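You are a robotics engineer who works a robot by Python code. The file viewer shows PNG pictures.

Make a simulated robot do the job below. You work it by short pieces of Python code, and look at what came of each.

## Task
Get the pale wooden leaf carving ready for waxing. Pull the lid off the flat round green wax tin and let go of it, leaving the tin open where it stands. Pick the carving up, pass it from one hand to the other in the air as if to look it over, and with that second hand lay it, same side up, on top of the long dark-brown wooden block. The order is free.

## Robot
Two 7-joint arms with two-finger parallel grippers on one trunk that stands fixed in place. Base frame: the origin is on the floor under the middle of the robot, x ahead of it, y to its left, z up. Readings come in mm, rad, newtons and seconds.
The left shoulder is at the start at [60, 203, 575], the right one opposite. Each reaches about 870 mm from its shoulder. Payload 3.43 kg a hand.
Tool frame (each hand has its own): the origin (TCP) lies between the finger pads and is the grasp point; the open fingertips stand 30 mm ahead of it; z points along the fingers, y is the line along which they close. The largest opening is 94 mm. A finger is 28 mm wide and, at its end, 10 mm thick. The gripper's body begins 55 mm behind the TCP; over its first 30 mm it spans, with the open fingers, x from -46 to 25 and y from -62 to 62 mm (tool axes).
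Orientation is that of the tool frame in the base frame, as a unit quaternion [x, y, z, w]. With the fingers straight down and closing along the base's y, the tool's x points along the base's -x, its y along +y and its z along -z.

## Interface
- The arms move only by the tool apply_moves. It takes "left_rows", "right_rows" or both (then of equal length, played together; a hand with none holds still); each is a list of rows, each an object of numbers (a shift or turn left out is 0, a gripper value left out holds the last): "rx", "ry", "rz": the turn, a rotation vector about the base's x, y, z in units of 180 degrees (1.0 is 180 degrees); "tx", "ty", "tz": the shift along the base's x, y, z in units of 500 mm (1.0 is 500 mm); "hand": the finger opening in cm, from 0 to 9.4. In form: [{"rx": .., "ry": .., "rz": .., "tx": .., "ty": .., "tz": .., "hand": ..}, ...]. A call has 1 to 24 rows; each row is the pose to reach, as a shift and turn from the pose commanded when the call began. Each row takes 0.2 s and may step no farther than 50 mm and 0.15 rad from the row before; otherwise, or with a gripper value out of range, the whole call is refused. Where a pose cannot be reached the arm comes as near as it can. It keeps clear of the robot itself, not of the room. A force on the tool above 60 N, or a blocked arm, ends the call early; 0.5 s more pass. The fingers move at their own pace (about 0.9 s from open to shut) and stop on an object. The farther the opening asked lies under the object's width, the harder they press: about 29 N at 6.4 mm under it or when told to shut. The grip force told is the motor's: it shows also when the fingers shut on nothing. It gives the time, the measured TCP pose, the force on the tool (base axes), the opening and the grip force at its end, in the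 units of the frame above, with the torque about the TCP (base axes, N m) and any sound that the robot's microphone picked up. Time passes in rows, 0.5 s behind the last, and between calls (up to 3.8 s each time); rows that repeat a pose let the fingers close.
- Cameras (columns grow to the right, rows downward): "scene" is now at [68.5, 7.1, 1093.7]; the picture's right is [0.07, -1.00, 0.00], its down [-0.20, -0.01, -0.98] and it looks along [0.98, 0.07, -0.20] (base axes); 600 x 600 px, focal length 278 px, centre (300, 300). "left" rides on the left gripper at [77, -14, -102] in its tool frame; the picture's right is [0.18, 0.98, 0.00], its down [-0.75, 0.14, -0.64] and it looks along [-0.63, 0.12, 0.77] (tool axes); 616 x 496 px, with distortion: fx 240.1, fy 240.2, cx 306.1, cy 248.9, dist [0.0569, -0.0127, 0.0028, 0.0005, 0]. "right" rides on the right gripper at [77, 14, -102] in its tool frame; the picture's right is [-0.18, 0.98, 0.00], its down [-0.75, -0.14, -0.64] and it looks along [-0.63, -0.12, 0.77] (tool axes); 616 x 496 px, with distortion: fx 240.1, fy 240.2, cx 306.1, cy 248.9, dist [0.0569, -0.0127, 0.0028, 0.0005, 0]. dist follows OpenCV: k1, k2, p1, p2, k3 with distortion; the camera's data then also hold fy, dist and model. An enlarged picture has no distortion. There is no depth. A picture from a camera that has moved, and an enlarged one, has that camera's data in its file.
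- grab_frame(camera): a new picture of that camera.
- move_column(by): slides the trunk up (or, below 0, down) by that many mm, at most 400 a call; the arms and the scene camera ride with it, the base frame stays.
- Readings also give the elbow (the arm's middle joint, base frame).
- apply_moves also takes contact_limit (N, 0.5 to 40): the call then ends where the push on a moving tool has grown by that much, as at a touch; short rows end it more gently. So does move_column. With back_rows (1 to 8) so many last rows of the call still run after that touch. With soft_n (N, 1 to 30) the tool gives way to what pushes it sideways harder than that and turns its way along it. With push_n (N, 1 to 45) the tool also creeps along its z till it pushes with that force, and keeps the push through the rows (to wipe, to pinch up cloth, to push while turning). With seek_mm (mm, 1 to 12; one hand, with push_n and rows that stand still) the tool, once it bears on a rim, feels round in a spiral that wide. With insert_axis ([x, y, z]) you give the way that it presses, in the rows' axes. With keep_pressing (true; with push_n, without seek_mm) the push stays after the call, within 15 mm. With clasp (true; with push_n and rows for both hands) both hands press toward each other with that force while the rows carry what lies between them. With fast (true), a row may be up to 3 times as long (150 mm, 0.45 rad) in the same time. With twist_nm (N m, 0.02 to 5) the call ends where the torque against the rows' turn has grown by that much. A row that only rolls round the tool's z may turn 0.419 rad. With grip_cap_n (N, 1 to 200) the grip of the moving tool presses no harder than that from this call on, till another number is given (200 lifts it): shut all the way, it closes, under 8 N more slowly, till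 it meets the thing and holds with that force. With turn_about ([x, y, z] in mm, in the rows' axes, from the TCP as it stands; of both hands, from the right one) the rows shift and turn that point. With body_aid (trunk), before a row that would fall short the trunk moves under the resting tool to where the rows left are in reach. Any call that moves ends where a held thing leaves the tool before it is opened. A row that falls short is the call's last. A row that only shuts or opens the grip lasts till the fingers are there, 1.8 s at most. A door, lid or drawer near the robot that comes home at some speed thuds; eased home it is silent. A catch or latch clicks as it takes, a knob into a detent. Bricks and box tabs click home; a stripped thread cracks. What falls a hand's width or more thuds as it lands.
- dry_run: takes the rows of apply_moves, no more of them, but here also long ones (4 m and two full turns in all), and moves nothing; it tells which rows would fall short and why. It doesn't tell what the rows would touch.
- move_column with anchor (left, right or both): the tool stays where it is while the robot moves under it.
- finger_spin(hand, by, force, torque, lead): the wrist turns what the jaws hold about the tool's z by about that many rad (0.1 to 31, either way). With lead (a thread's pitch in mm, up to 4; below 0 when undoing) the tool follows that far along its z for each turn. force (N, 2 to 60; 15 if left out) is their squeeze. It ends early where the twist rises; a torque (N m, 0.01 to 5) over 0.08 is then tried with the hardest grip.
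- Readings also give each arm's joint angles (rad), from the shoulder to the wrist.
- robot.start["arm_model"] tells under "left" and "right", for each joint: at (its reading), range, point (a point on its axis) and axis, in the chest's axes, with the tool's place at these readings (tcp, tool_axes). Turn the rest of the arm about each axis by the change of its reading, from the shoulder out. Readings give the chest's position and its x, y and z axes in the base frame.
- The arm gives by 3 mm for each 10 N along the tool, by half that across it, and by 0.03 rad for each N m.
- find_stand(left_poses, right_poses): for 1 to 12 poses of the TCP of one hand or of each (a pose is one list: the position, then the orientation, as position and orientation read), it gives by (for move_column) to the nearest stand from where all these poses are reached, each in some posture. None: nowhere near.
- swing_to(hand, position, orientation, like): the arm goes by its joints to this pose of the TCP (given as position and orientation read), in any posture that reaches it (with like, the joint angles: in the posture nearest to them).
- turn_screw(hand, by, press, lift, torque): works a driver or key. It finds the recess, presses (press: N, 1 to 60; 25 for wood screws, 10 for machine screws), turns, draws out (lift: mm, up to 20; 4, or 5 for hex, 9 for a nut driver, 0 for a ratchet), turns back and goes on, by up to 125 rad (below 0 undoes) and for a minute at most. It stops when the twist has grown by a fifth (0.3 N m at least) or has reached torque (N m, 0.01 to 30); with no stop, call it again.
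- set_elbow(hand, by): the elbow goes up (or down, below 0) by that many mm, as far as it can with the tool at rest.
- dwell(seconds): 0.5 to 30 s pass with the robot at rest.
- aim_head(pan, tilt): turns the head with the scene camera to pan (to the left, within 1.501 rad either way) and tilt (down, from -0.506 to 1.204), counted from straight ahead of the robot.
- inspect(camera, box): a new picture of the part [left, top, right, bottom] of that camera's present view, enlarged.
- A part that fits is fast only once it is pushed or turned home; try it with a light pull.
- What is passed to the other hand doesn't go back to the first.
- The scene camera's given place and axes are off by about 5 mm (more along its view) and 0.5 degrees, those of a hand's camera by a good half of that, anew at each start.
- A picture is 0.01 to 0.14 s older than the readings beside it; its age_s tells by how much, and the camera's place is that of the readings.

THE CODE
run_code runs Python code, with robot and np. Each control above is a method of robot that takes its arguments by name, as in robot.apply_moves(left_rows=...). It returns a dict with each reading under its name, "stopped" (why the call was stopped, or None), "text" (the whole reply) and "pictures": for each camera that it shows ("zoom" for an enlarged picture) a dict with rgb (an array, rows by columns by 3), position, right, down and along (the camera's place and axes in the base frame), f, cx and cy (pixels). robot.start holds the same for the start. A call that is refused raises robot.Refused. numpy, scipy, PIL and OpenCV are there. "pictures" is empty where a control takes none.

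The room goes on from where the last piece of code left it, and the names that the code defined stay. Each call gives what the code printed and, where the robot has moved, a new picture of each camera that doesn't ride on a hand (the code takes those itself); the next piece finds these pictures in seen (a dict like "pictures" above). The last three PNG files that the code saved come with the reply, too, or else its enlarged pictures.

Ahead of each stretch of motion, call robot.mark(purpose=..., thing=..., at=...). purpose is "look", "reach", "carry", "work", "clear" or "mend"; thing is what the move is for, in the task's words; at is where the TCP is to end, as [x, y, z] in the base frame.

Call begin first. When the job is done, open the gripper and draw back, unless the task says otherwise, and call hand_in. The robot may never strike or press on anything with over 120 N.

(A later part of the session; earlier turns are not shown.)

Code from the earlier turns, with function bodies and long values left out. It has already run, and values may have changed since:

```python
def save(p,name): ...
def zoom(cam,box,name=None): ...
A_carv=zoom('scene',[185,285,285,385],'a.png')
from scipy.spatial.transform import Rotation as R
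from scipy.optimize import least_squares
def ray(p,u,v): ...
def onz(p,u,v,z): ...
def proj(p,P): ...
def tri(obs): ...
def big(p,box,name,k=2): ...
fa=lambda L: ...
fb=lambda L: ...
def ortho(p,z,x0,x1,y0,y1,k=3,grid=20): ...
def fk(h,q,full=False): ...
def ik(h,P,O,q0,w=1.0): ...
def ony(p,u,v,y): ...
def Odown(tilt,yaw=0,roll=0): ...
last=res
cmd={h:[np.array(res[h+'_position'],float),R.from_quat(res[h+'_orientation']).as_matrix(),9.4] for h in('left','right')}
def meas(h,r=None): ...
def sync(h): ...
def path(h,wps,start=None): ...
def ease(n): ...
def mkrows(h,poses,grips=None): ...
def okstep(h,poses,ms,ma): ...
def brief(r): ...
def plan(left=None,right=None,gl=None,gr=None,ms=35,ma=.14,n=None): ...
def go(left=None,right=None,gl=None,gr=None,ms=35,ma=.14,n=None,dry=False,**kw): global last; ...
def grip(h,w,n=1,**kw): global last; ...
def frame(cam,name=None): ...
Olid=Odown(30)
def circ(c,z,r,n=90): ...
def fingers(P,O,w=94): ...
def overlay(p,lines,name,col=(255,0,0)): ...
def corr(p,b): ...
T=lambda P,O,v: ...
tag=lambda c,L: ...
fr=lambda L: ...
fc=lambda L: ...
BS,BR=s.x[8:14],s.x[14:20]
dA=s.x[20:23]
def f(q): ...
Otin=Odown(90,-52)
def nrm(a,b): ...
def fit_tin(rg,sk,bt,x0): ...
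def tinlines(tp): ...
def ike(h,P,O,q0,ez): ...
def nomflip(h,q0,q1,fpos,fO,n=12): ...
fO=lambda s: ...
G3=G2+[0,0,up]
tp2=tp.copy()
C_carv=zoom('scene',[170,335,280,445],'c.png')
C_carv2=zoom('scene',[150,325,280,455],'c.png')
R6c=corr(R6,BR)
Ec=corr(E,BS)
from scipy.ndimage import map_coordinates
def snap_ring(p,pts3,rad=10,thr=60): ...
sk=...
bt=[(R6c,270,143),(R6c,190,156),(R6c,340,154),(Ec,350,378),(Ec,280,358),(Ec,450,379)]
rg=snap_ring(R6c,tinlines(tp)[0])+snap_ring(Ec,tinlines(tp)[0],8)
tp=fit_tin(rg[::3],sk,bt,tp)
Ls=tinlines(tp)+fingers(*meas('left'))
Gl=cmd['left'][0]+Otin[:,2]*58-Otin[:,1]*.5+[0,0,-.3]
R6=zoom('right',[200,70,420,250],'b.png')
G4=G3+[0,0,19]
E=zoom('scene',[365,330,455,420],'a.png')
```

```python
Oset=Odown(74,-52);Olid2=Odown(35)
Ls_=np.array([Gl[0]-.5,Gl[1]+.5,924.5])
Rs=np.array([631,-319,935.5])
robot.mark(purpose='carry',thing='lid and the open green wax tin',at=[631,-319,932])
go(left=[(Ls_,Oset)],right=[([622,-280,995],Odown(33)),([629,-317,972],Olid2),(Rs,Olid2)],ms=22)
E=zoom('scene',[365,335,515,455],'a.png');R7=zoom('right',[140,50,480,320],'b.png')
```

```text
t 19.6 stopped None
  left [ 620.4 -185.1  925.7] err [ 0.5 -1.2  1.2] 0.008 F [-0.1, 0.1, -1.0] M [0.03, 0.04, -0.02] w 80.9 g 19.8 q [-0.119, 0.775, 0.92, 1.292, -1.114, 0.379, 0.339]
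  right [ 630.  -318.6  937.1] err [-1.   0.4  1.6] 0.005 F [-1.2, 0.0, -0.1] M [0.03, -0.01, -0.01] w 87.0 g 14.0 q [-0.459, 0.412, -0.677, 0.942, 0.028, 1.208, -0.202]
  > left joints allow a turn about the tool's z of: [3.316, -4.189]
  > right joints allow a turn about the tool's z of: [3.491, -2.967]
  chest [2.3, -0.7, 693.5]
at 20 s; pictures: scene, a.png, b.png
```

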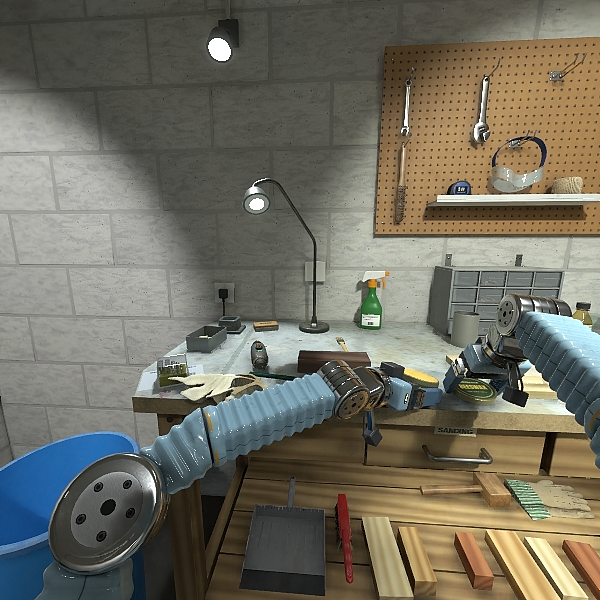

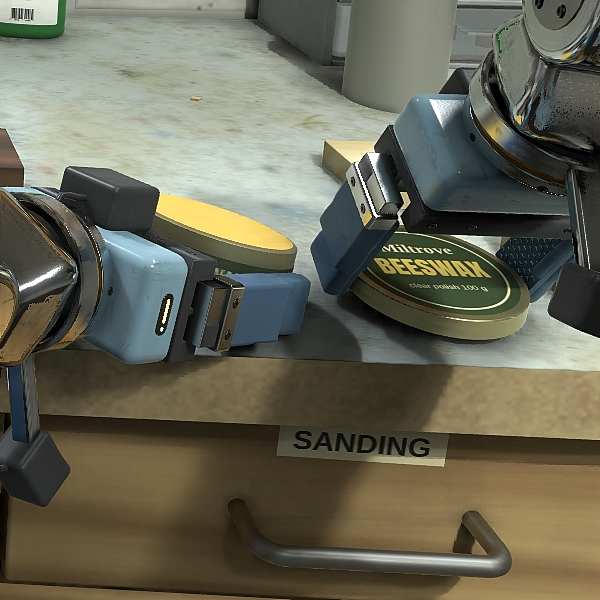

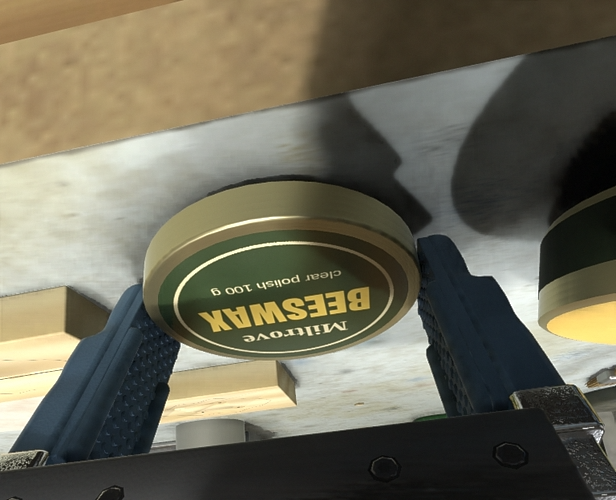

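```python
robot.mark(purpose='carry',thing='lid of the green wax tin',at=[631,-319,931])
go(right=[(Rs+[0,0,-5.5],Olid2)],ms=2.5,contact_limit=3)
robot.mark(purpose='carry',thing='open green wax tin',at=[620,-184,920])
go(left=[(Ls_+[0,0,-5.5],Oset)],ms=2.5,contact_limit=3)
E=zoom('scene',[365,335,515,455],'a.png');R7=zoom('right',[300,20,616,300],'b.png')
```

```text
t 20.8 stopped None
  left [ 620.4 -185.   925.7] err [ 0.5 -1.1  1.2] 0.008 F [-0.2, 0.7, -1.3] M [0.04, -0.01, 0.01] w 80.9 g 20.0 q [-0.117, 0.775, 0.92, 1.292, -1.114, 0.379, 0.339]
  right [ 630.3 -319.6  932.9] err [-0.7 -0.6  2.9] 0.004 F [1.3, 0.1, 1.6] M [-0.08, -0.03, 0.03] w 87.0 g 14.0 q [-0.468, 0.401, -0.679, 0.974, 0.019, 1.185, -0.201]
  > right joints allow a turn about the tool's z of: [3.491, -2.967]
  chest [2.2, -0.6, 693.5]
t 21.9 stopped None
  left [ 620.  -185.7  922.6] err [ 0.1 -1.8  3.6] 0.008 F [0.5, -1.3, 1.5] M [0.01, -0.11, -0.02] w 80.9 g 19.5 q [-0.119, 0.77, 0.902, 1.307, -1.124, 0.358, 0.356]
  right [ 630.2 -319.6  932.9] err [-0.8 -0.6  2.9] 0.004 F [0.4, 0.2, 2.9] M [-0.05, -0.02, 0.04] w 87.0 g 13.5 q [-0.468, 0.403, -0.679, 0.972, 0.019, 1.185, -0.202]
  > left joints allow a turn about the tool's z of: [3.316, -4.363]
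  chest [2.1, -0.6, 693.6]
at 22 s; pictures: scene, a.png, b.png
```

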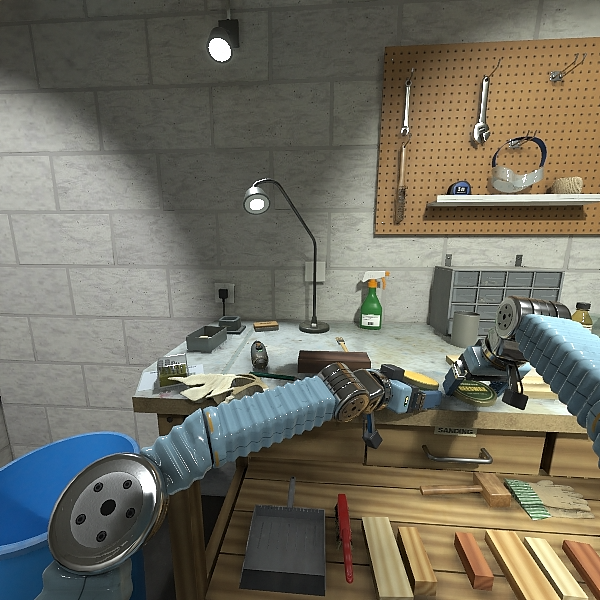

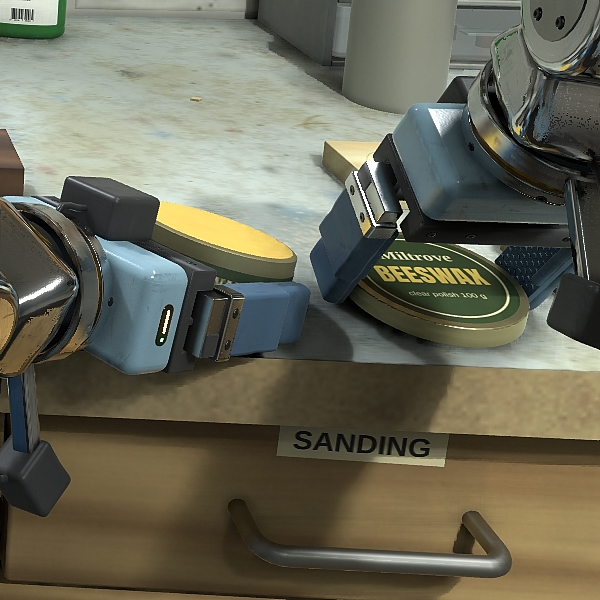

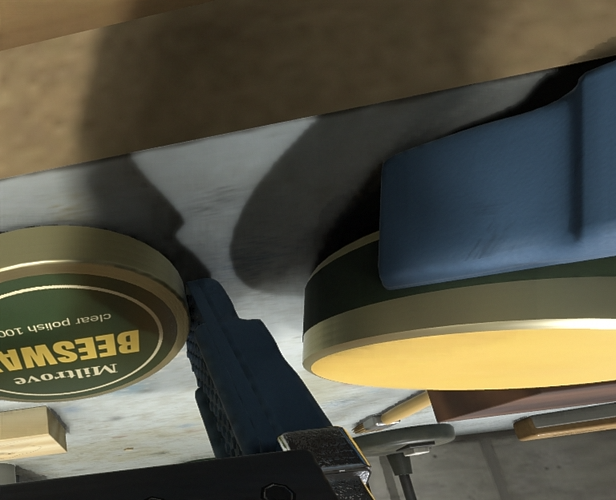

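```python
robot.mark(purpose='clear',thing='lid and the open green wax tin',at=[620,-185,922])
last=robot.apply_moves(left_rows=[{'hand':9.4}],right_rows=[{'hand':9.4}]);brief(last)
E=zoom('scene',[365,335,515,455],'a.png');R7=frame('right','b.png')
ortho(corr(C_carv2,BS),930,500,700,70,370).save('c.png')
```

```text
t 22.9 stopped None
  left [ 619.3 -183.6  922. ] err [-0.6  0.3  3. ] 0.005 F [1.2, 0.9, 3.5] M [-0.07, 0.02, 0.05] w 93.3 g 0.1 q [-0.117, 0.771, 0.908, 1.302, -1.121, 0.368, 0.347]
  right [ 630.2 -319.1  933. ] err [-0.8 -0.1  3. ] 0.003 F [-0.2, 0.5, 0.3] M [-0.04, 0.02, 0.02] w 94.1 g 0.0 q [-0.466, 0.405, -0.679, 0.967, 0.021, 1.192, -0.201]
  > left joints allow a turn about the tool's z of: [3.316, -4.363]
  > right joints allow a turn about the tool's z of: [3.491, -2.967]
  chest [2.2, -0.5, 693.5]
at 23 s; pictures: scene, a.png, b.png, c.png
```

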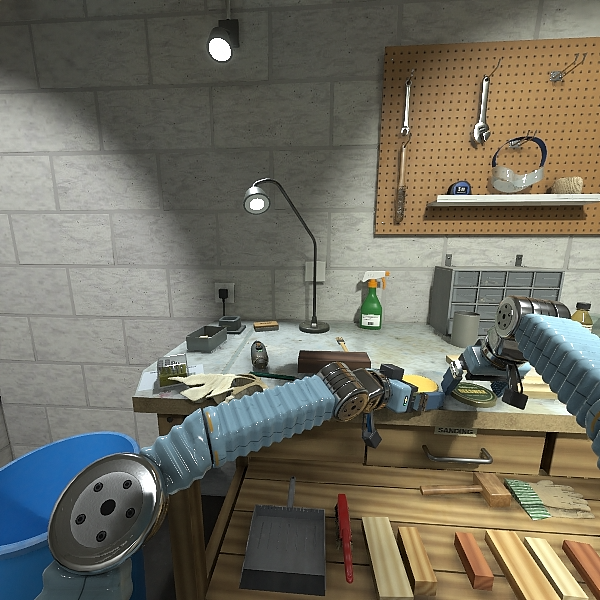

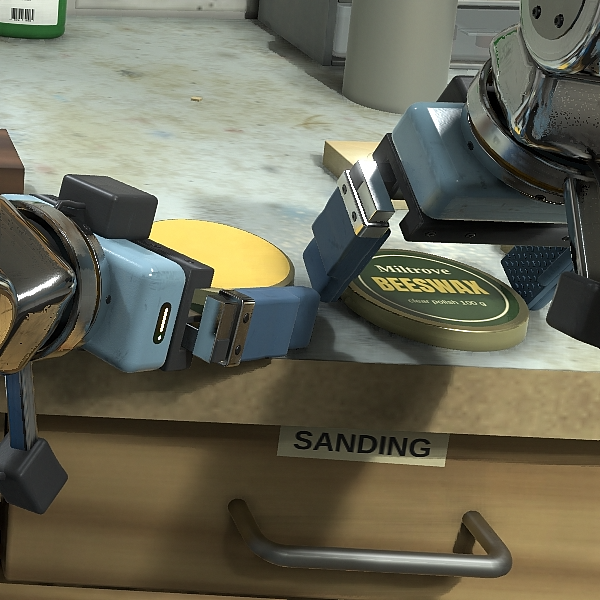

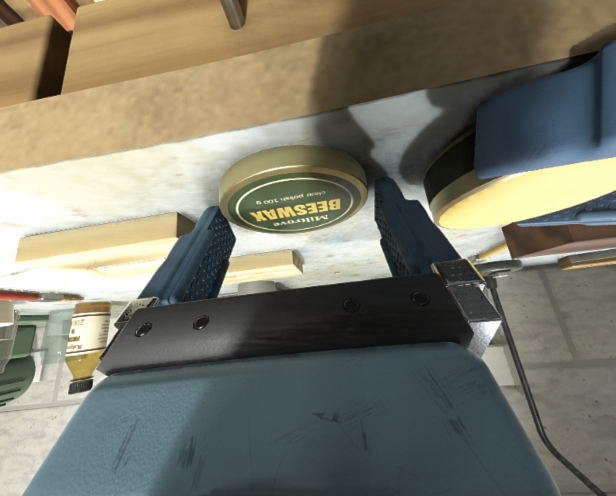

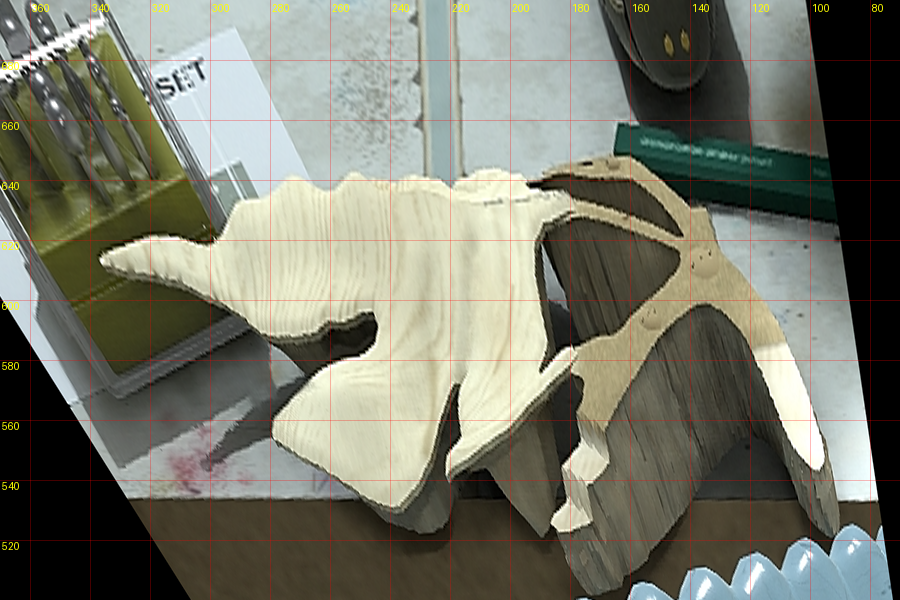

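```python
Ac=corr(A_carv,BS);Ac['position']=Ac['position']+dA;Cc=corr(C_carv,BS)
for nm,a,b in [('branch end top L',(198,349),(278,373)),('branch end bot',(215,405),(292,415)),('step1 R',(241,348),(317,371)),('step2 L',(231,321),(305,343)),('step2 R',(283,320),(352,341)),('step3 L',(266,299),(336,317)),('step3 R',(287,305),(355,324)),('leaf touch',(286,277),(351,287)),('stem top end',(508,336),(545,353)),('stem bot end',(508,388),(547,390)),('stem band L',(463,284),(508,293)),('stem band R',(499,281),(539,291)),('knot bump',(447,241),(494,233)),('hole apex',(413,252),(465,251)),('lobe tip',(120,312),(196,342)),('knot eye',(368,268),(424,276))]:
    print(nm,*tri([(Ac,*a),(Cc,*b)]))
print('edge',onz(Cc,5,347,900),onz(Cc,595,373,900),onz(Cc,470,367,900))
ortho(Cc,900,520,660,80,280,k=4,grid=10).save('a.png')
ortho(Cc,930,520,660,80,280,k=4,grid=10).save('b.png')
```

```text
branch end top L [538.001 190.704 921.598] [0.0, 0.0]
branch end bot [545.507 189.396 900.746] [0.1, 0.1]
step1 R [540.426 177.96  921.408] [0.3, 0.3]
step2 L [549.008 184.336 926.864] [0.2, 0.2]
step2 R [551.714 168.539 926.685] [0.1, 0.1]
step3 L [561.681 177.2   929.998] [0.1, 0.1]
step3 R [558.889 169.494 929.138] [0.0, 0.0]
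leaf touch [581.659 177.453 930.971] [0.5, 0.5]
stem top end [558.928 100.245 920.72 ] [0.5, 0.5]
stem bot end [569.387 102.224 899.587] [0.1, 0.1]
stem band L [585.233 119.266 928.837] [0.1, 0.1]
stem band R [585.188 107.432 930.143] [0.1, 0.1]
knot bump [629.491 134.131 930.335] [0.0, 0.0]
hole apex [611.478 141.838 931.456] [0.1, 0.1]
lobe tip [538.243 216.859 932.444] [2.3, 2.3]
knot eye [589.399 151.963 932.255] [0.2, 0.2]
edge [582.504 315.494 900.   ] [581.081  86.368 900.   ] [581.705 133.804 900.   ]
at 23 s; pictures: a.png, b.png
```

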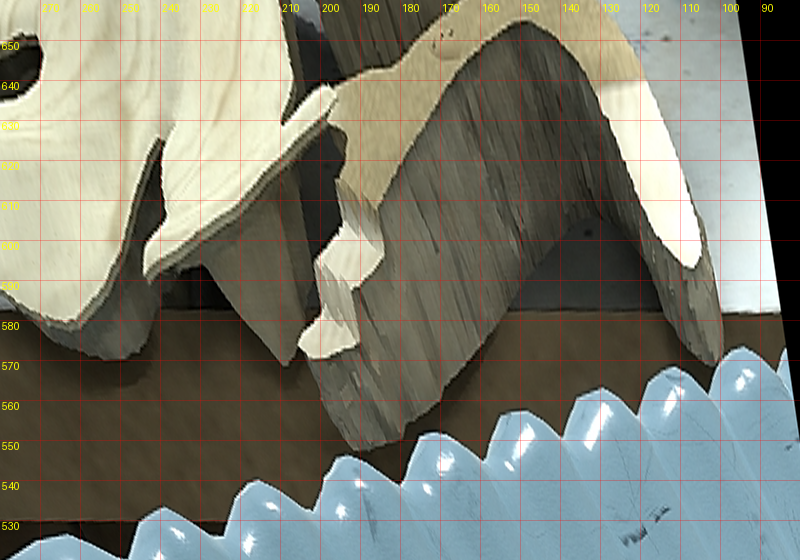

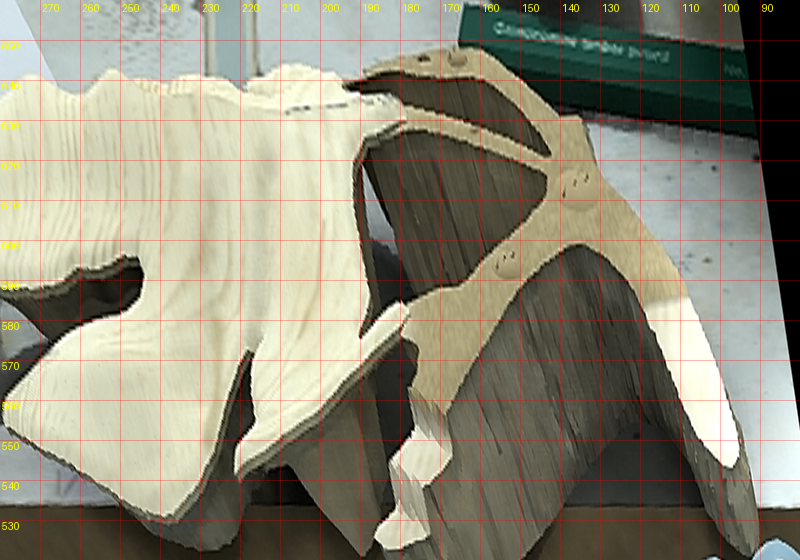

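```python
def plan(left=None,right=None,gl=None,gr=None,ms=35,ma=.14,n=None):
    W={h:w for h,w in(('left',left),('right',right)) if w};G={'left':gl,'right':gr}
    F={h:path(h,w)[0] for h,w in W.items()}
    for k in range(n or 2,25):
        PS={h:[F[h](s) for s in ease(k)] for h in W}
        if all(okstep(h,PS[h],ms,ma) for h in W): break
    else:
        assert all(okstep(h,PS[h],49.5,.149) for h in W),'too long'
    gs=lambda g:None if g is None else [g(s) if callable(g) else g for s in ease(k)]
    return PS,{h+'_rows':mkrows(h,PS[h],gs(G[h])) for h in W}
Ocl=Odown(90,-15,90);print(Ocl)
tipL=np.array([573.5,170,915.3]);GL=tipL-30*Ocl[:,2];preC=GL-62*Ocl[:,2]
Ost=Odown(54,27);tipR=np.array([583,112.5,917.]);GR0=tipR-30*Ost[:,2]
sh=np.array([-15,-120,85.]);shP=np.array([160,-222,34.])
qr=np.array(last['right_joint angles'])
waitR=GR0+sh-Ost[:,2]*75+[0,-15,0]
for P in (waitR,GR0+sh,GR0+shP+[0,0,15],GR0+shP): 
    qr,e=ik('right',P,Ost,qr);print(P,qr,e,T(P,Ost,[77,14,-102]))
PL=cmd['left'][0]
WL=[(PL-Oset[:,2]*22+[0,0,7],Oset),(PL-Oset[:,2]*70+[0,0,14],Odown(74,-51,3)),([500,-20,955],Odown(76,-38,35)),([475,120,930],Odown(84,-22,72)),(preC,Ocl)]
PR=cmd['right'][0]
WR=[(PR+[-8,0,35],Olid2),([590,-270,1015],Odown(41,7)),(waitR,Ost)]
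PS=go(left=WL,right=WR,dry=True)
q=np.array(last['left_joint angles'])
for P,O in PS['left']:
    q,e=ik('left',P,O,q,w=3);print(P,q,round(e,2),fk('left',q,True)[2][3],T(P,O,[77,-14,-102]))
print([np.round(p[0]) for p in PS['right']])
```

```text
[[ 0.259  0.     0.966]
 [ 0.966  0.    -0.259]
 [-0.     1.    -0.   ]]
[ 492.312  -61.065 1063.717] [-0.964  0.078 -0.314  1.303 -0.366  1.029  0.104] 0.008691539619660887 [ 372.104 -106.601 1061.377]
[ 546.375  -18.519 1019.634] [-0.895  0.225 -0.321  1.303 -0.302  0.873  0.088] 0.0010271506182003304 [ 426.167  -64.055 1017.293]
[ 721.375 -120.519  983.634] [-0.309  0.698 -0.1    0.528  0.02   1.093 -0.367] 0.028377846358533354 [ 601.167 -166.055  981.293]
[ 721.375 -120.519  968.634] [-0.307  0.644 -0.099  0.675  0.021  1.    -0.375] 0.0037428024505743334 [ 601.167 -166.055  966.293]
18 rows: every row is in reach
[ 612.426 -174.258  926.965] [-0.085  0.751  0.932  1.335 -1.103  0.371  0.336] 0.0 [306.772 236.673 934.606] [527.962 -88.889 881.063]
[ 596.252 -153.686  941.648] [-0.022  0.68   0.976  1.404 -1.071  0.378  0.327] 0.01 [290.986 256.917 946.384] [512.1   -68.082 895.61 ]
[ 576.145 -127.714  952.455] [ 0.063  0.585  1.022  1.504 -1.049  0.366  0.312] 0.01 [266.946 280.541 960.768] [493.439 -40.996 905.887]
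[ 557.285 -104.375  953.502] [ 0.142  0.481  1.04   1.616 -1.054  0.322  0.309] 0.01 [238.021 298.377 975.531] [476.651 -16.09  906.249]
[538.594 -82.268 954.236] [ 0.21   0.364  1.045  1.723 -1.075  0.269  0.302] 0.01 [203.07  309.075 991.273] [460.687   8.149 906.441]
[521.642 -60.778 954.7  ] [ 0.275  0.242  1.043  1.819 -1.099  0.209  0.285] 0.01 [ 164.862  312.739 1005.594] [446.589  32.112 907.081]
[507.997 -39.293 954.94 ] [ 0.352  0.122  1.051  1.899 -1.095  0.148  0.231] 0.03 [ 127.165  310.502 1016.627] [435.331  56.089 908.563]
[499.183 -17.207 954.98 ] [ 0.425  0.008  1.045  1.958 -0.876  0.083 -0.033] 0.38 [  92.282  301.756 1024.722] [427.871  80.319 911.023]
[492.845   5.336 953.526] [ 0.16  -0.069  0.724  2.011 -0.731  0.049 -0.25 ] 0.44 [  67.375  299.16  1026.973] [422.21  104.639 912.554]
[487.102  28.007 950.191] [ 0.15  -0.136  0.66   2.067 -0.772  0.011 -0.295] 0.03 [  45.658  297.649 1027.172] [416.851 128.803 912.323]
[482.201  50.786 945.577] [ 0.228 -0.206  0.672  2.126 -0.8   -0.049 -0.351] 0.03 [  24.091  290.443 1027.507] [412.018 152.749 910.837]
[478.386  73.655 940.286] [ 0.322 -0.275  0.687  2.184 -0.808 -0.127 -0.427] 0.03 [   4.841  278.67  1027.749] [407.952 176.434 908.59 ]
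[475.904  96.595 934.919] [ 0.414 -0.337  0.694  2.237 -0.802 -0.217 -0.519] 0.03 [  -9.951  264.355 1027.907] [404.913 199.83  906.076]
[475.    119.588 930.078] [ 0.502 -0.385  0.692  2.284 -0.788 -0.315 -0.624] 0.02 [ -18.833  250.07  1028.242] [403.179 222.931 903.792]
[476.045 142.667 925.626] [ 0.583 -0.416  0.686  2.32  -0.773 -0.407 -0.736] 0.02 [ -21.455  238.015 1029.092] [402.83  245.779 902.464]
[479.02  165.861 921.005] [ 0.664 -0.432  0.685  2.345 -0.756 -0.489 -0.857] 0.02 [ -18.568  228.476 1030.644] [403.642 268.256 901.967]
[482.55  184.483 917.217] [ 0.732 -0.434  0.688  2.359 -0.737 -0.555 -0.964] 0.02 [ -12.674  223.098 1032.336] [405.069 285.884 901.611]
[484.635 193.811 915.3  ] [ 0.766 -0.431  0.692  2.364 -0.725 -0.589 -1.019] 0.01 [  -8.604  221.422 1033.285] [406.039 294.587 901.3  ]
[array([ 630., -319.,  939.]), array([ 626., -319.,  956.]), array([ 620., -317.,  974.]), array([ 611., -306.,  990.]), array([ 601., -289., 1004.]), array([ 591., -272., 1014.]), array([ 582., -256., 1021.]), array([ 573., -240., 1028.]), array([ 564., -224., 1035.]), array([ 555., -206., 1041.]), array([ 547., -188., 1046.]), array([ 538., -170., 1051.]), array([ 529., -150., 1055.]), array([ 520., -130., 1059.]), array([ 511., -110., 1061.]), array([ 503.,  -88., 1063.]), array([ 496.,  -70., 1064.]), array([ 492.,  -61., 1064.])]
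at 23 s; pictures: scene
```

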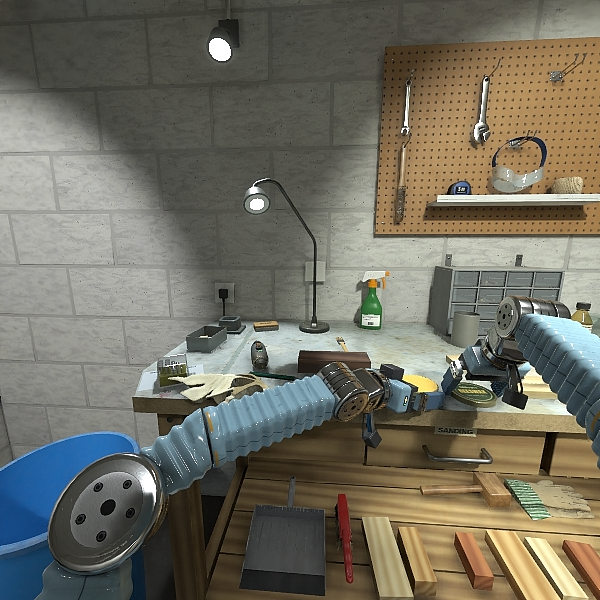

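```python
robot.mark(purpose='reach',thing='pale wooden leaf carving',at=GL.tolist())
go(left=WL,right=WR,gl=lambda s:9.4 if s<.45 else 6.0,gr=lambda s:9.4 if s<.45 else 3.0,ms=30)
L8=frame('left','a.png');R8=frame('right','b.png')
F8=zoom('scene',[170,335,280,445],'c.png')
```

```text
t 28.7 stopped None
  left [484.1 193.3 916.8] err [-0.5 -0.5  1.5] 0.001 F [-0.3, -0.2, -0.1] M [0.01, -0.01, 0.0] w 59.5 g 0.0 q [0.431, -0.358, 0.459, 2.361, -0.571, -0.485, -1.255]
  right [ 491.1  -62.7 1064.1] err [-1.2 -1.6  0.4] 0.006 F [0.0, 0.2, -0.4] M [0.0, 0.0, 0.0] w 30.2 g 0.0 q [-1.044, 0.079, -0.398, 1.293, -0.356, 1.04, 0.101]
  > left joints allow a turn about the tool's z of: [2.967, -6.283]
  > right joints allow a turn about the tool's z of: [2.967, -3.142]
  chest [1.2, 0.4, 695.2]
at 29 s; pictures: scene, a.png, b.png, c.png
```

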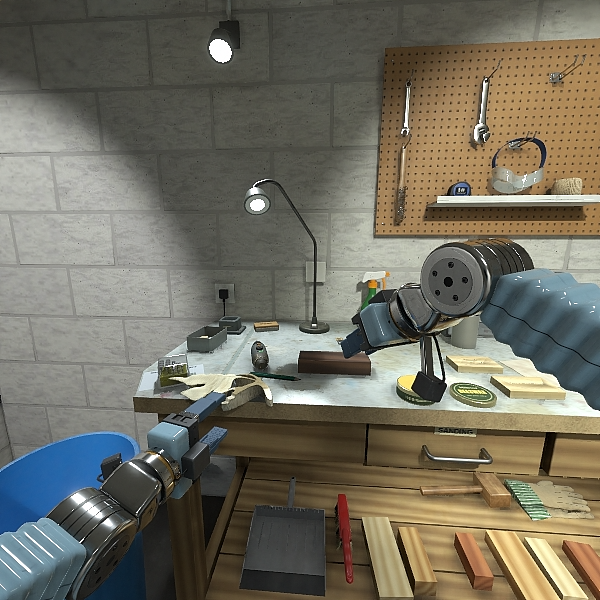

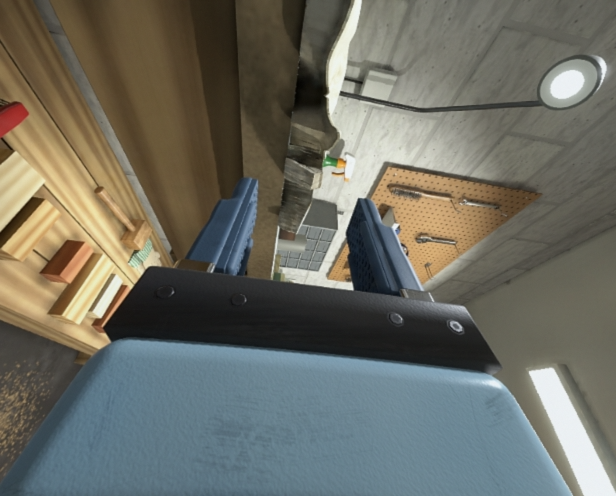

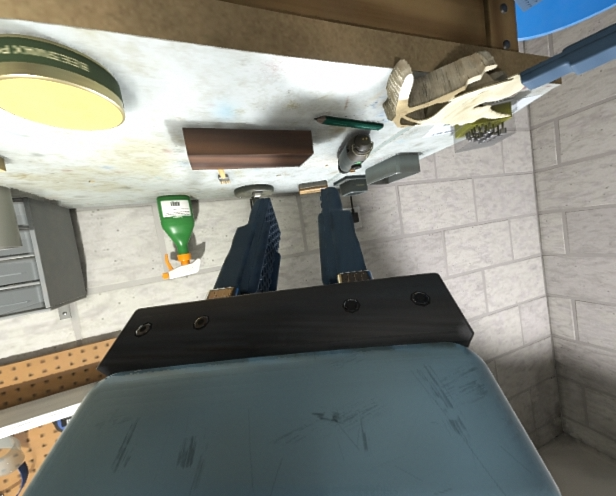

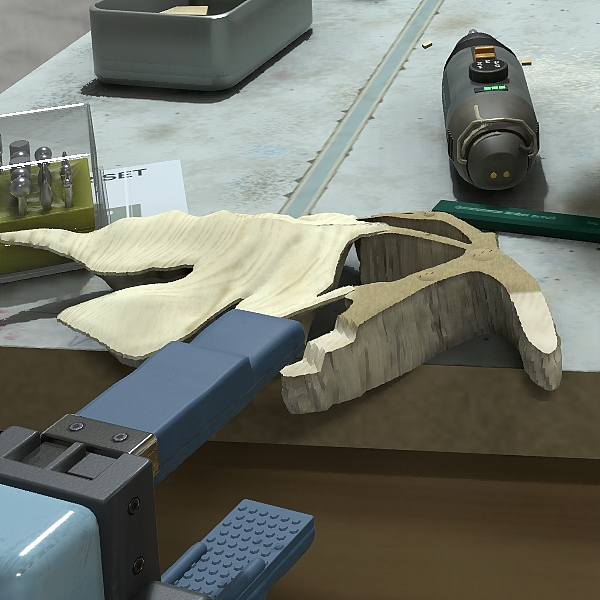

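```python
L8z=zoom('left',[200,90,410,260],'a.png');R8z=zoom('right',[375,15,555,160],'b.png')
Pl,Ol=meas('left')
overlay(L8z,fingers(Pl,Ol,59.5),'a.png')
overlay(corr(R8z,BR),fingers(Pl,Ol,59.5),'b.png')
overlay(corr(F8,BS),fingers(Pl,Ol,59.5),'c.png')
for nm,P in [('br top L',[538,190.7,921.6]),('br bot',[545.5,189.4,900.7]),('step2',[549,184.3,926.9]),('step3',[561.7,177.2,930]),('stem top',[559,100,920.7]),('stem bot',[569.4,102.2,899.6]),('lobe tip',[538,217,932])]:
    print(nm,proj(L8z,P),proj(corr(R8z,BR),P))
```

```text
br top L [[341.814 264.387]] [[418.721 175.319]]
br bot [[253.828 231.984]] [[381.943 120.984]]
step2 [[358.313 259.604]] [[368.435 216.049]]
step3 [[363.941 251.941]] [[313.787 250.255]]
stem top [[284.899 429.901]] [[126.433 193.059]]
stem bot [[228.659 393.922]] [[ 96.704 143.647]]
lobe tip [[420.42  170.296]] [[479.07  218.239]]
at 29 s; pictures: a.png, b.png, c.png
```

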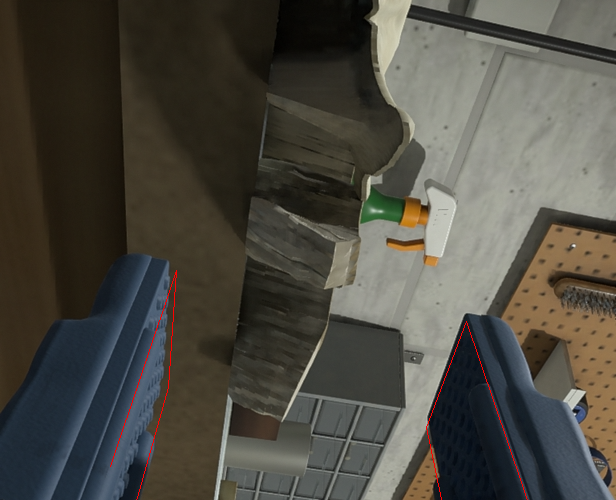

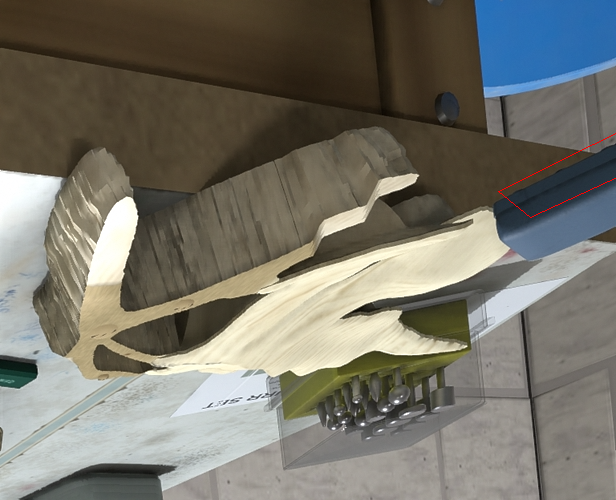

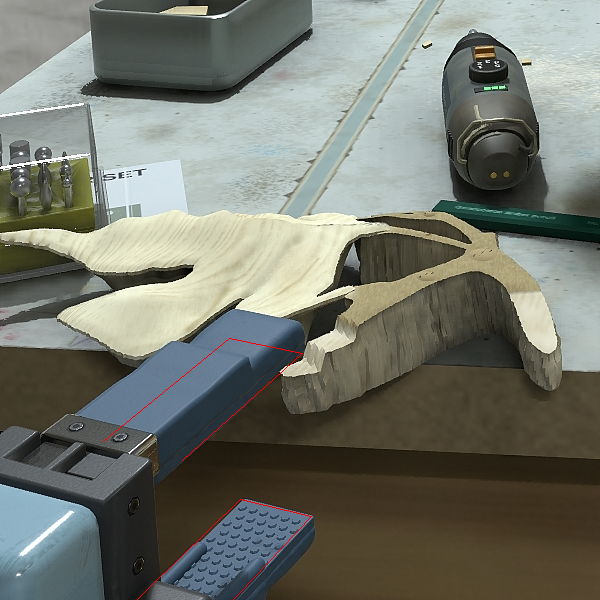

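```python
tipL=np.array([573.5,168.5,914.0]);GL=tipL-30*Ocl[:,2]
robot.mark(purpose='reach',thing='pale wooden leaf carving',at=GL.tolist())
go(left=[(GL,Ocl)],ms=16)
if not last['stopped'] and np.linalg.norm(last['left_wrist_force'])<3:
    grip('left',0,grip_cap_n=200)
L9z=zoom('left',[200,90,410,260],'a.png');R9z=zoom('right',[375,15,555,160],'b.png');F9=zoom('scene',[170,335,280,445],'c.png')
PLg,OLg=meas('left')
```

```text
t 30.2 stopped None
  left [545.9 176.5 915.4] err [1.4 0.2 1.4] 0.002 F [-0.2, 0.2, 0.4] M [0.01, -0.02, 0.04] w 59.5 g 0.0 q [0.562, -0.148, 0.675, 2.21, -0.326, -0.471, -1.534]
  right [ 491.2  -62.5 1064. ] err [-1.1 -1.4  0.3] 0.006 F [0.1, 0.2, 0.4] M [0.01, 0.06, -0.03] w 30.2 g 0.1 q [-1.044, 0.079, -0.398, 1.293, -0.358, 1.042, 0.103]
  > left joints allow a turn about the tool's z of: [3.142, -4.887]
  chest [1.5, 0.5, 695.2]
t 31.0 stopped None
  left [544.8 177.1 918.8] err [0.3 0.8 4.8] 0.014 F [0.3, -0.7, 3.4] M [-0.18, -0.41, 0.04] w 30.8 g 29.4 q [0.56, -0.147, 0.675, 2.211, -0.323, -0.485, -1.534]
  right [ 490.9  -62.7 1064.1] err [-1.4 -1.6  0.4] 0.006 F [-1.0, 0.0, -0.4] M [0.01, 0.02, 0.01] w 30.2 g 0.1 q [-1.044, 0.079, -0.398, 1.293, -0.356, 1.04, 0.101]
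  > left joints allow a turn about the tool's z of: [3.142, -4.887]
  chest [1.2, 0.4, 695.3]
at 31 s; pictures: scene, a.png, b.png, c.png
```

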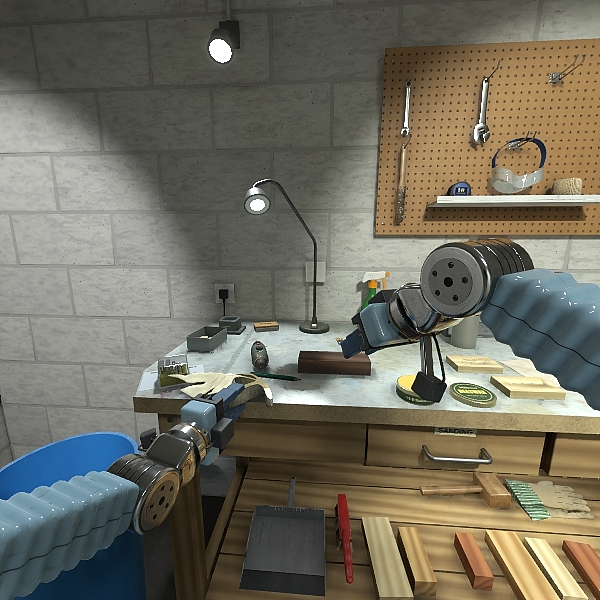

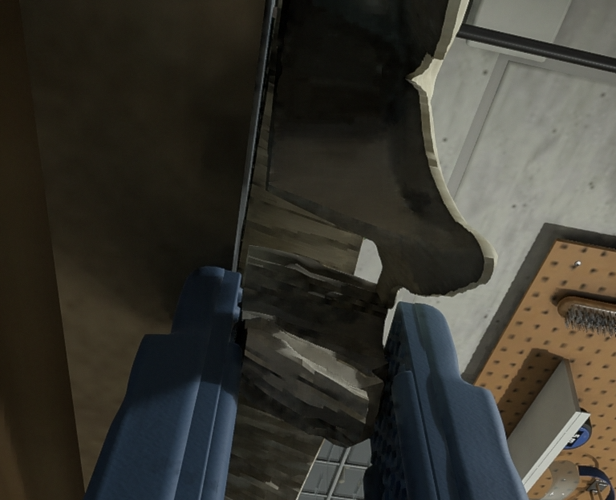

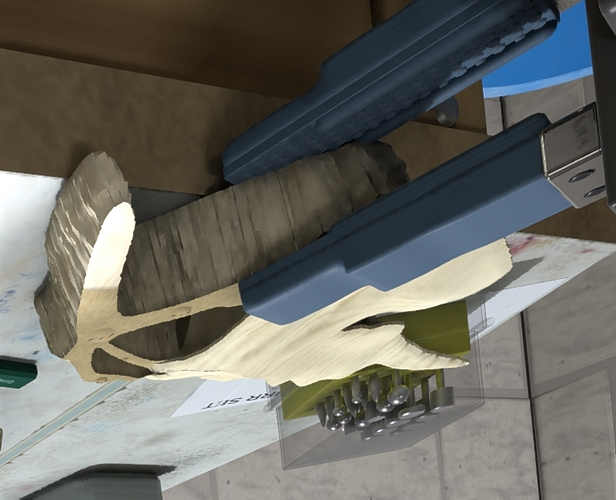

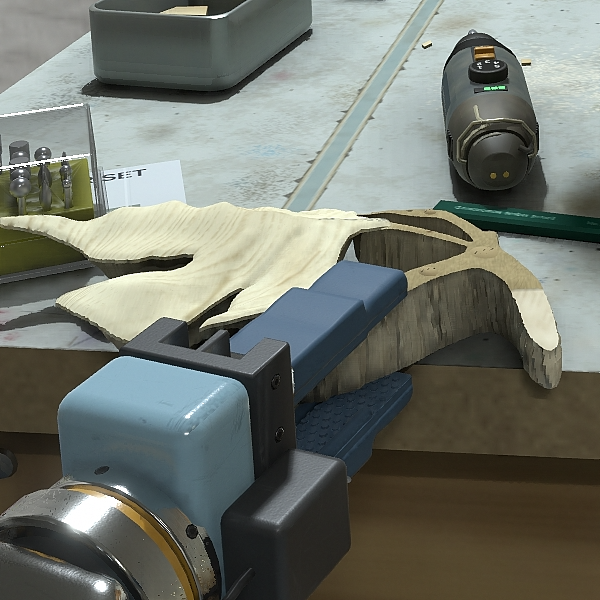

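```python
sh=np.array([10,-125,80.])
HL=GL+sh
robot.mark(purpose='carry',thing='pale wooden leaf carving',at=HL.tolist())
go(left=[(GL+[-1,-4,32],Ocl),(GL+[3,-50,68],Ocl),(HL,Ocl)],ms=20)
R10=frame('right','a.png');F10=zoom('scene',[215,290,365,440],'b.png');L10=frame('left','c.png')
```

```text
t 34.6 stopped None
  left [552.9  49.8 996.6] err [-1.6 -1.5  2.6] 0.003 F [0.3, 0.6, -1.5] M [-0.07, 0.1, -0.03] w 30.5 g 28.9 q [1.197, -0.339, 1.538, 1.944, 0.225, -0.255, -1.778]
  right [ 491.1  -63.  1064.1] err [-1.2 -1.9  0.4] 0.006 F [-1.0, 0.4, -0.3] M [0.03, -0.02, -0.03] w 30.2 g 0.0 q [-1.044, 0.079, -0.398, 1.293, -0.358, 1.042, 0.101]
  > left joints allow a turn about the tool's z of: [2.269, -5.585]
  chest [1.5, 0.1, 695.2]
at 35 s; pictures: scene, a.png, b.png, c.png
```

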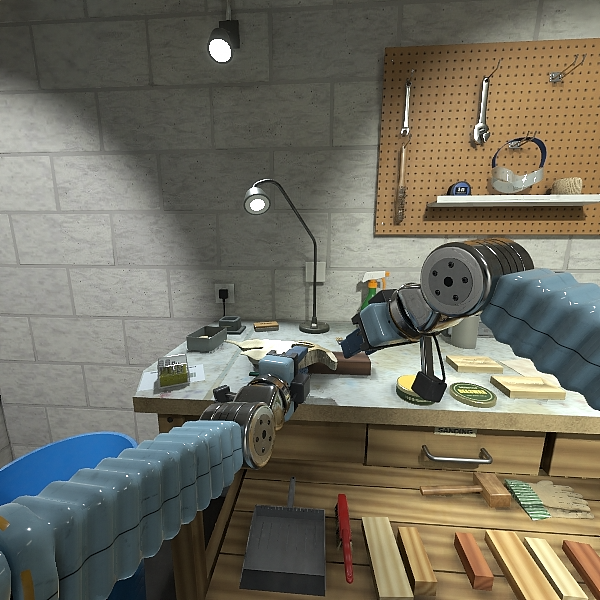

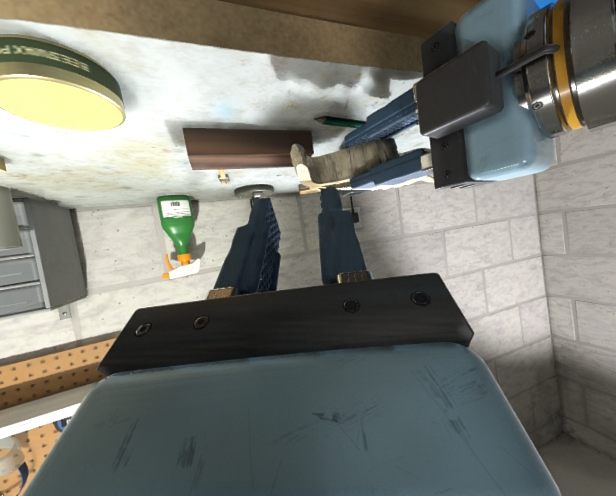

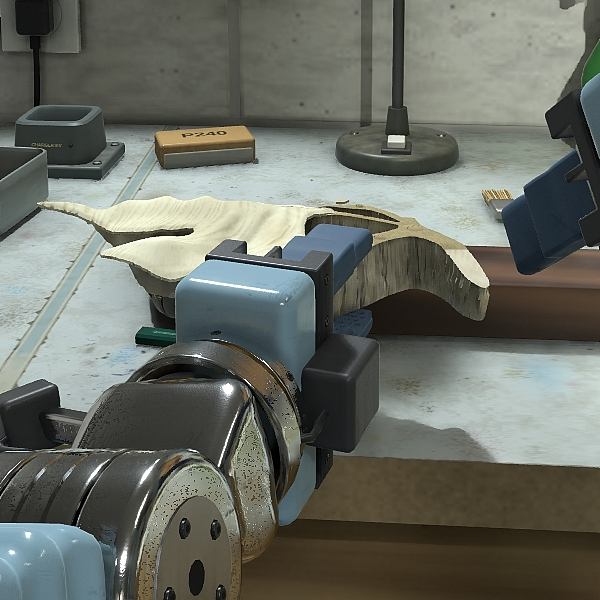

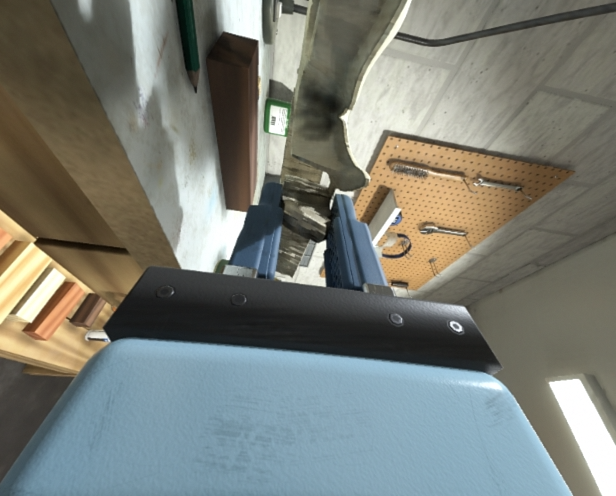

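```python
last=robot.dwell(seconds=1.5);print(last['text'])
R11=zoom('right',[260,110,410,230],'a.png');F11=zoom('scene',[220,300,345,425],'b.png');L11=zoom('left',[180,0,520,280],'c.png')
```

```text
time: 36.1
left_position: [552.9, 50.0, 996.6]
left_orientation: [0.561, 0.431, 0.43, 0.561]
left_wrist_force: [-0.6, 0.0, -1.4]
left_mean force: [0.08, -0.03, -0.69]
left_moment: [-0.03, 0.05, 0.02]
left_grip_width: 30.5
left_gripper_force: 29.5
left_joint angles: [1.197, -0.34, 1.538, 1.944, 0.225, -0.255, -1.778]
left_elbow: [54.7, 202.4, 1041.4]
right_position: [491.1, -63.0, 1064.1]
right_orientation: [-0.206, 0.868, 0.106, 0.44]
right_wrist_force: [1.1, 0.2, -0.1]
right_mean force: [-0.05, -0.05, 0.11]
right_moment: [0.02, 0.0, 0.0]
right_grip_width: 30.2
right_gripper_force: 0.1
right_joint angles: [-1.044, 0.079, -0.398, 1.293, -0.358, 1.042, 0.101]
right_elbow: [105.0, -277.5, 1029.1]
trunk travel left (down, up): [-250.0, 0.0]
chest position: [1.4, 0.1, 695.2]
chest axes: [[1.0, 0.0, -0.0017], [0.0, 1.0, 0.0002], [0.0017, -0.0002, 1.0]]
head pan, tilt: [0.072, 0.195]
at 36 s; pictures: scene, a.png, b.png, c.png
```

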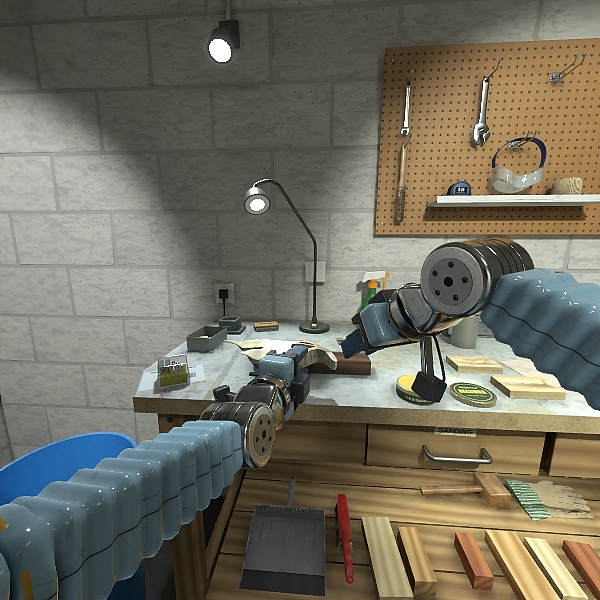

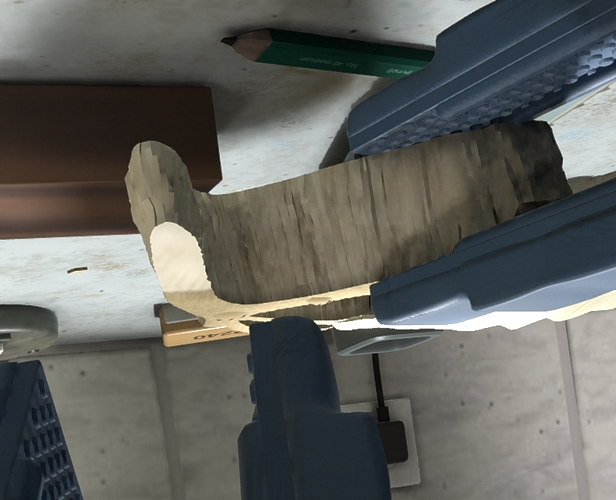

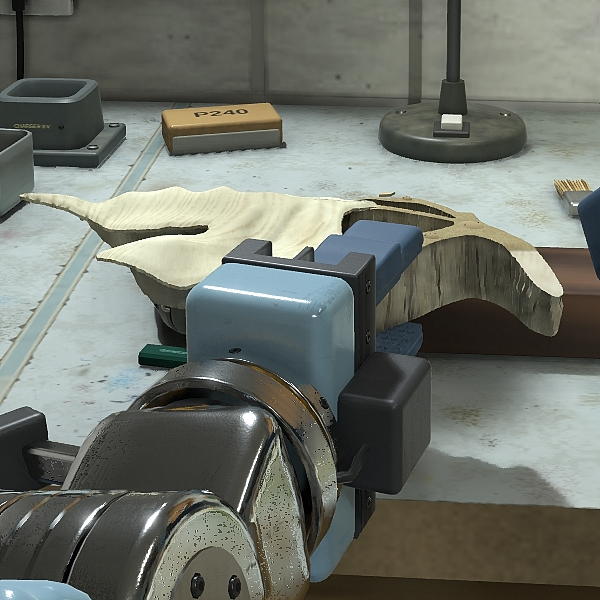

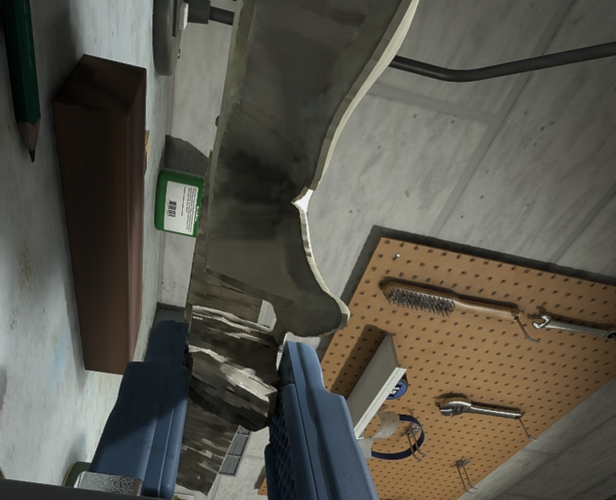

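```python
C2c=corr(C_carv2,BS);R8c=corr(R8z,BR)
M={'stem_top':[558.9,100.2,920.7],'stem_bot':[569.4,102.2,899.8],'bandL':[585.2,119.3,929.3],'bandR':[585.2,107.4,929.8],'knot':[629.5,134.1,930.3],'br_bot':[546.5,189.6,900.2]}
for nm,o in [('tip',[(C2c,82,247),(R8c,471,347)]),('notch',[(Cc,191,266),(R8c,341,317)]),('b1',[(Cc,177,211),(R8c,358,375)]),('b2',[(Cc,222,210),(R8c,312,377)])]:
    M[nm],e=tri(o);print(nm,M[nm],e)
M={k:np.array(v) for k,v in M.items()};C0=np.array([600,200,900.])
def fitpose(obs,x0):
    def f(q):
        out=[];Rm=R.from_rotvec(np.radians(q[3:]))
        for k,p,u,v in obs:
            o,d=ray(p,u,v);out+=list(np.cross(q[:3]+Rm.apply(M[k]-C0)-o,d))
        return out
    s=least_squares(f,x0,loss='soft_l1');print(s.x,np.linalg.norm(s.fun.reshape(-1,3),axis=1));return s.x
X=lambda q,P:q[:3]+R.from_rotvec(np.radians(q[3:])).apply(np.array(P,float)-C0)
F11c=corr(F11,BS);R11c=corr(R11,BR)
cp=fitpose([('tip',F11c,20,197),('notch',F11c,208,228),('stem_top',F11c,556,296),('stem_bot',F11c,552,336),('bandL',F11c,511,251),('bandR',F11c,537,251),('knot',F11c,475,214),('b1',F11c,176,187),('b2',F11c,222,187),('stem_top',R11c,163,223),('stem_bot',R11c,147,141),('bandL',R11c,209,289),('bandR',R11c,163,292),('br_bot',R11c,540,122)],np.r_[C0+sh,0,0,0])
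print(tri([(F11c,556,296),(R11c,163,223)]),X(cp,M['stem_top']))
print(tri([(F11c,511,251),(R11c,209,289)]),X(cp,M['bandL']))
Rc=R.from_rotvec(np.radians(cp[3:])).as_matrix()
OR_=Rc@Ost;tR=X(cp,[583,112.7,917]);GR=tR-30*OR_[:,2];print(tR,GR,OR_)
overlay(R11c,fingers(GR,OR_,12)+fingers(*meas('right'),30),'a.png');overlay(F11c,fingers(GR,OR_,12),'b.png')
```

```text
tip [605.96  332.211 933.714] [0.6, 0.6]
notch [602.874 248.653 926.018] [0.4, 0.4]
b1 [601.284 252.02  949.412] [0.1, 0.1]
b2 [609.03  237.357 946.695] [0.1, 0.1]
[605.508  74.812 980.859   1.79    3.099   0.705] [ 1.132  0.547  1.078  1.16   0.933  0.4    1.119 10.703  6.826  0.447
  0.469  0.26   0.242  2.038]
(array([569.604, -25.321, 999.294]), [0.3, 0.3]) [ 566.738  -26.111 1000.584]
(array([ 590.762,   -7.766, 1009.023]), [0.0, 0.0]) [ 593.245   -6.942 1008.353]
[590.457 -13.187 995.987] [ 569.948  -25.028 1014.404] [[-0.564 -0.463  0.684]
 [-0.249  0.885  0.395]
 [-0.788  0.053 -0.614]]
at 36 s; pictures: a.png, b.png
```

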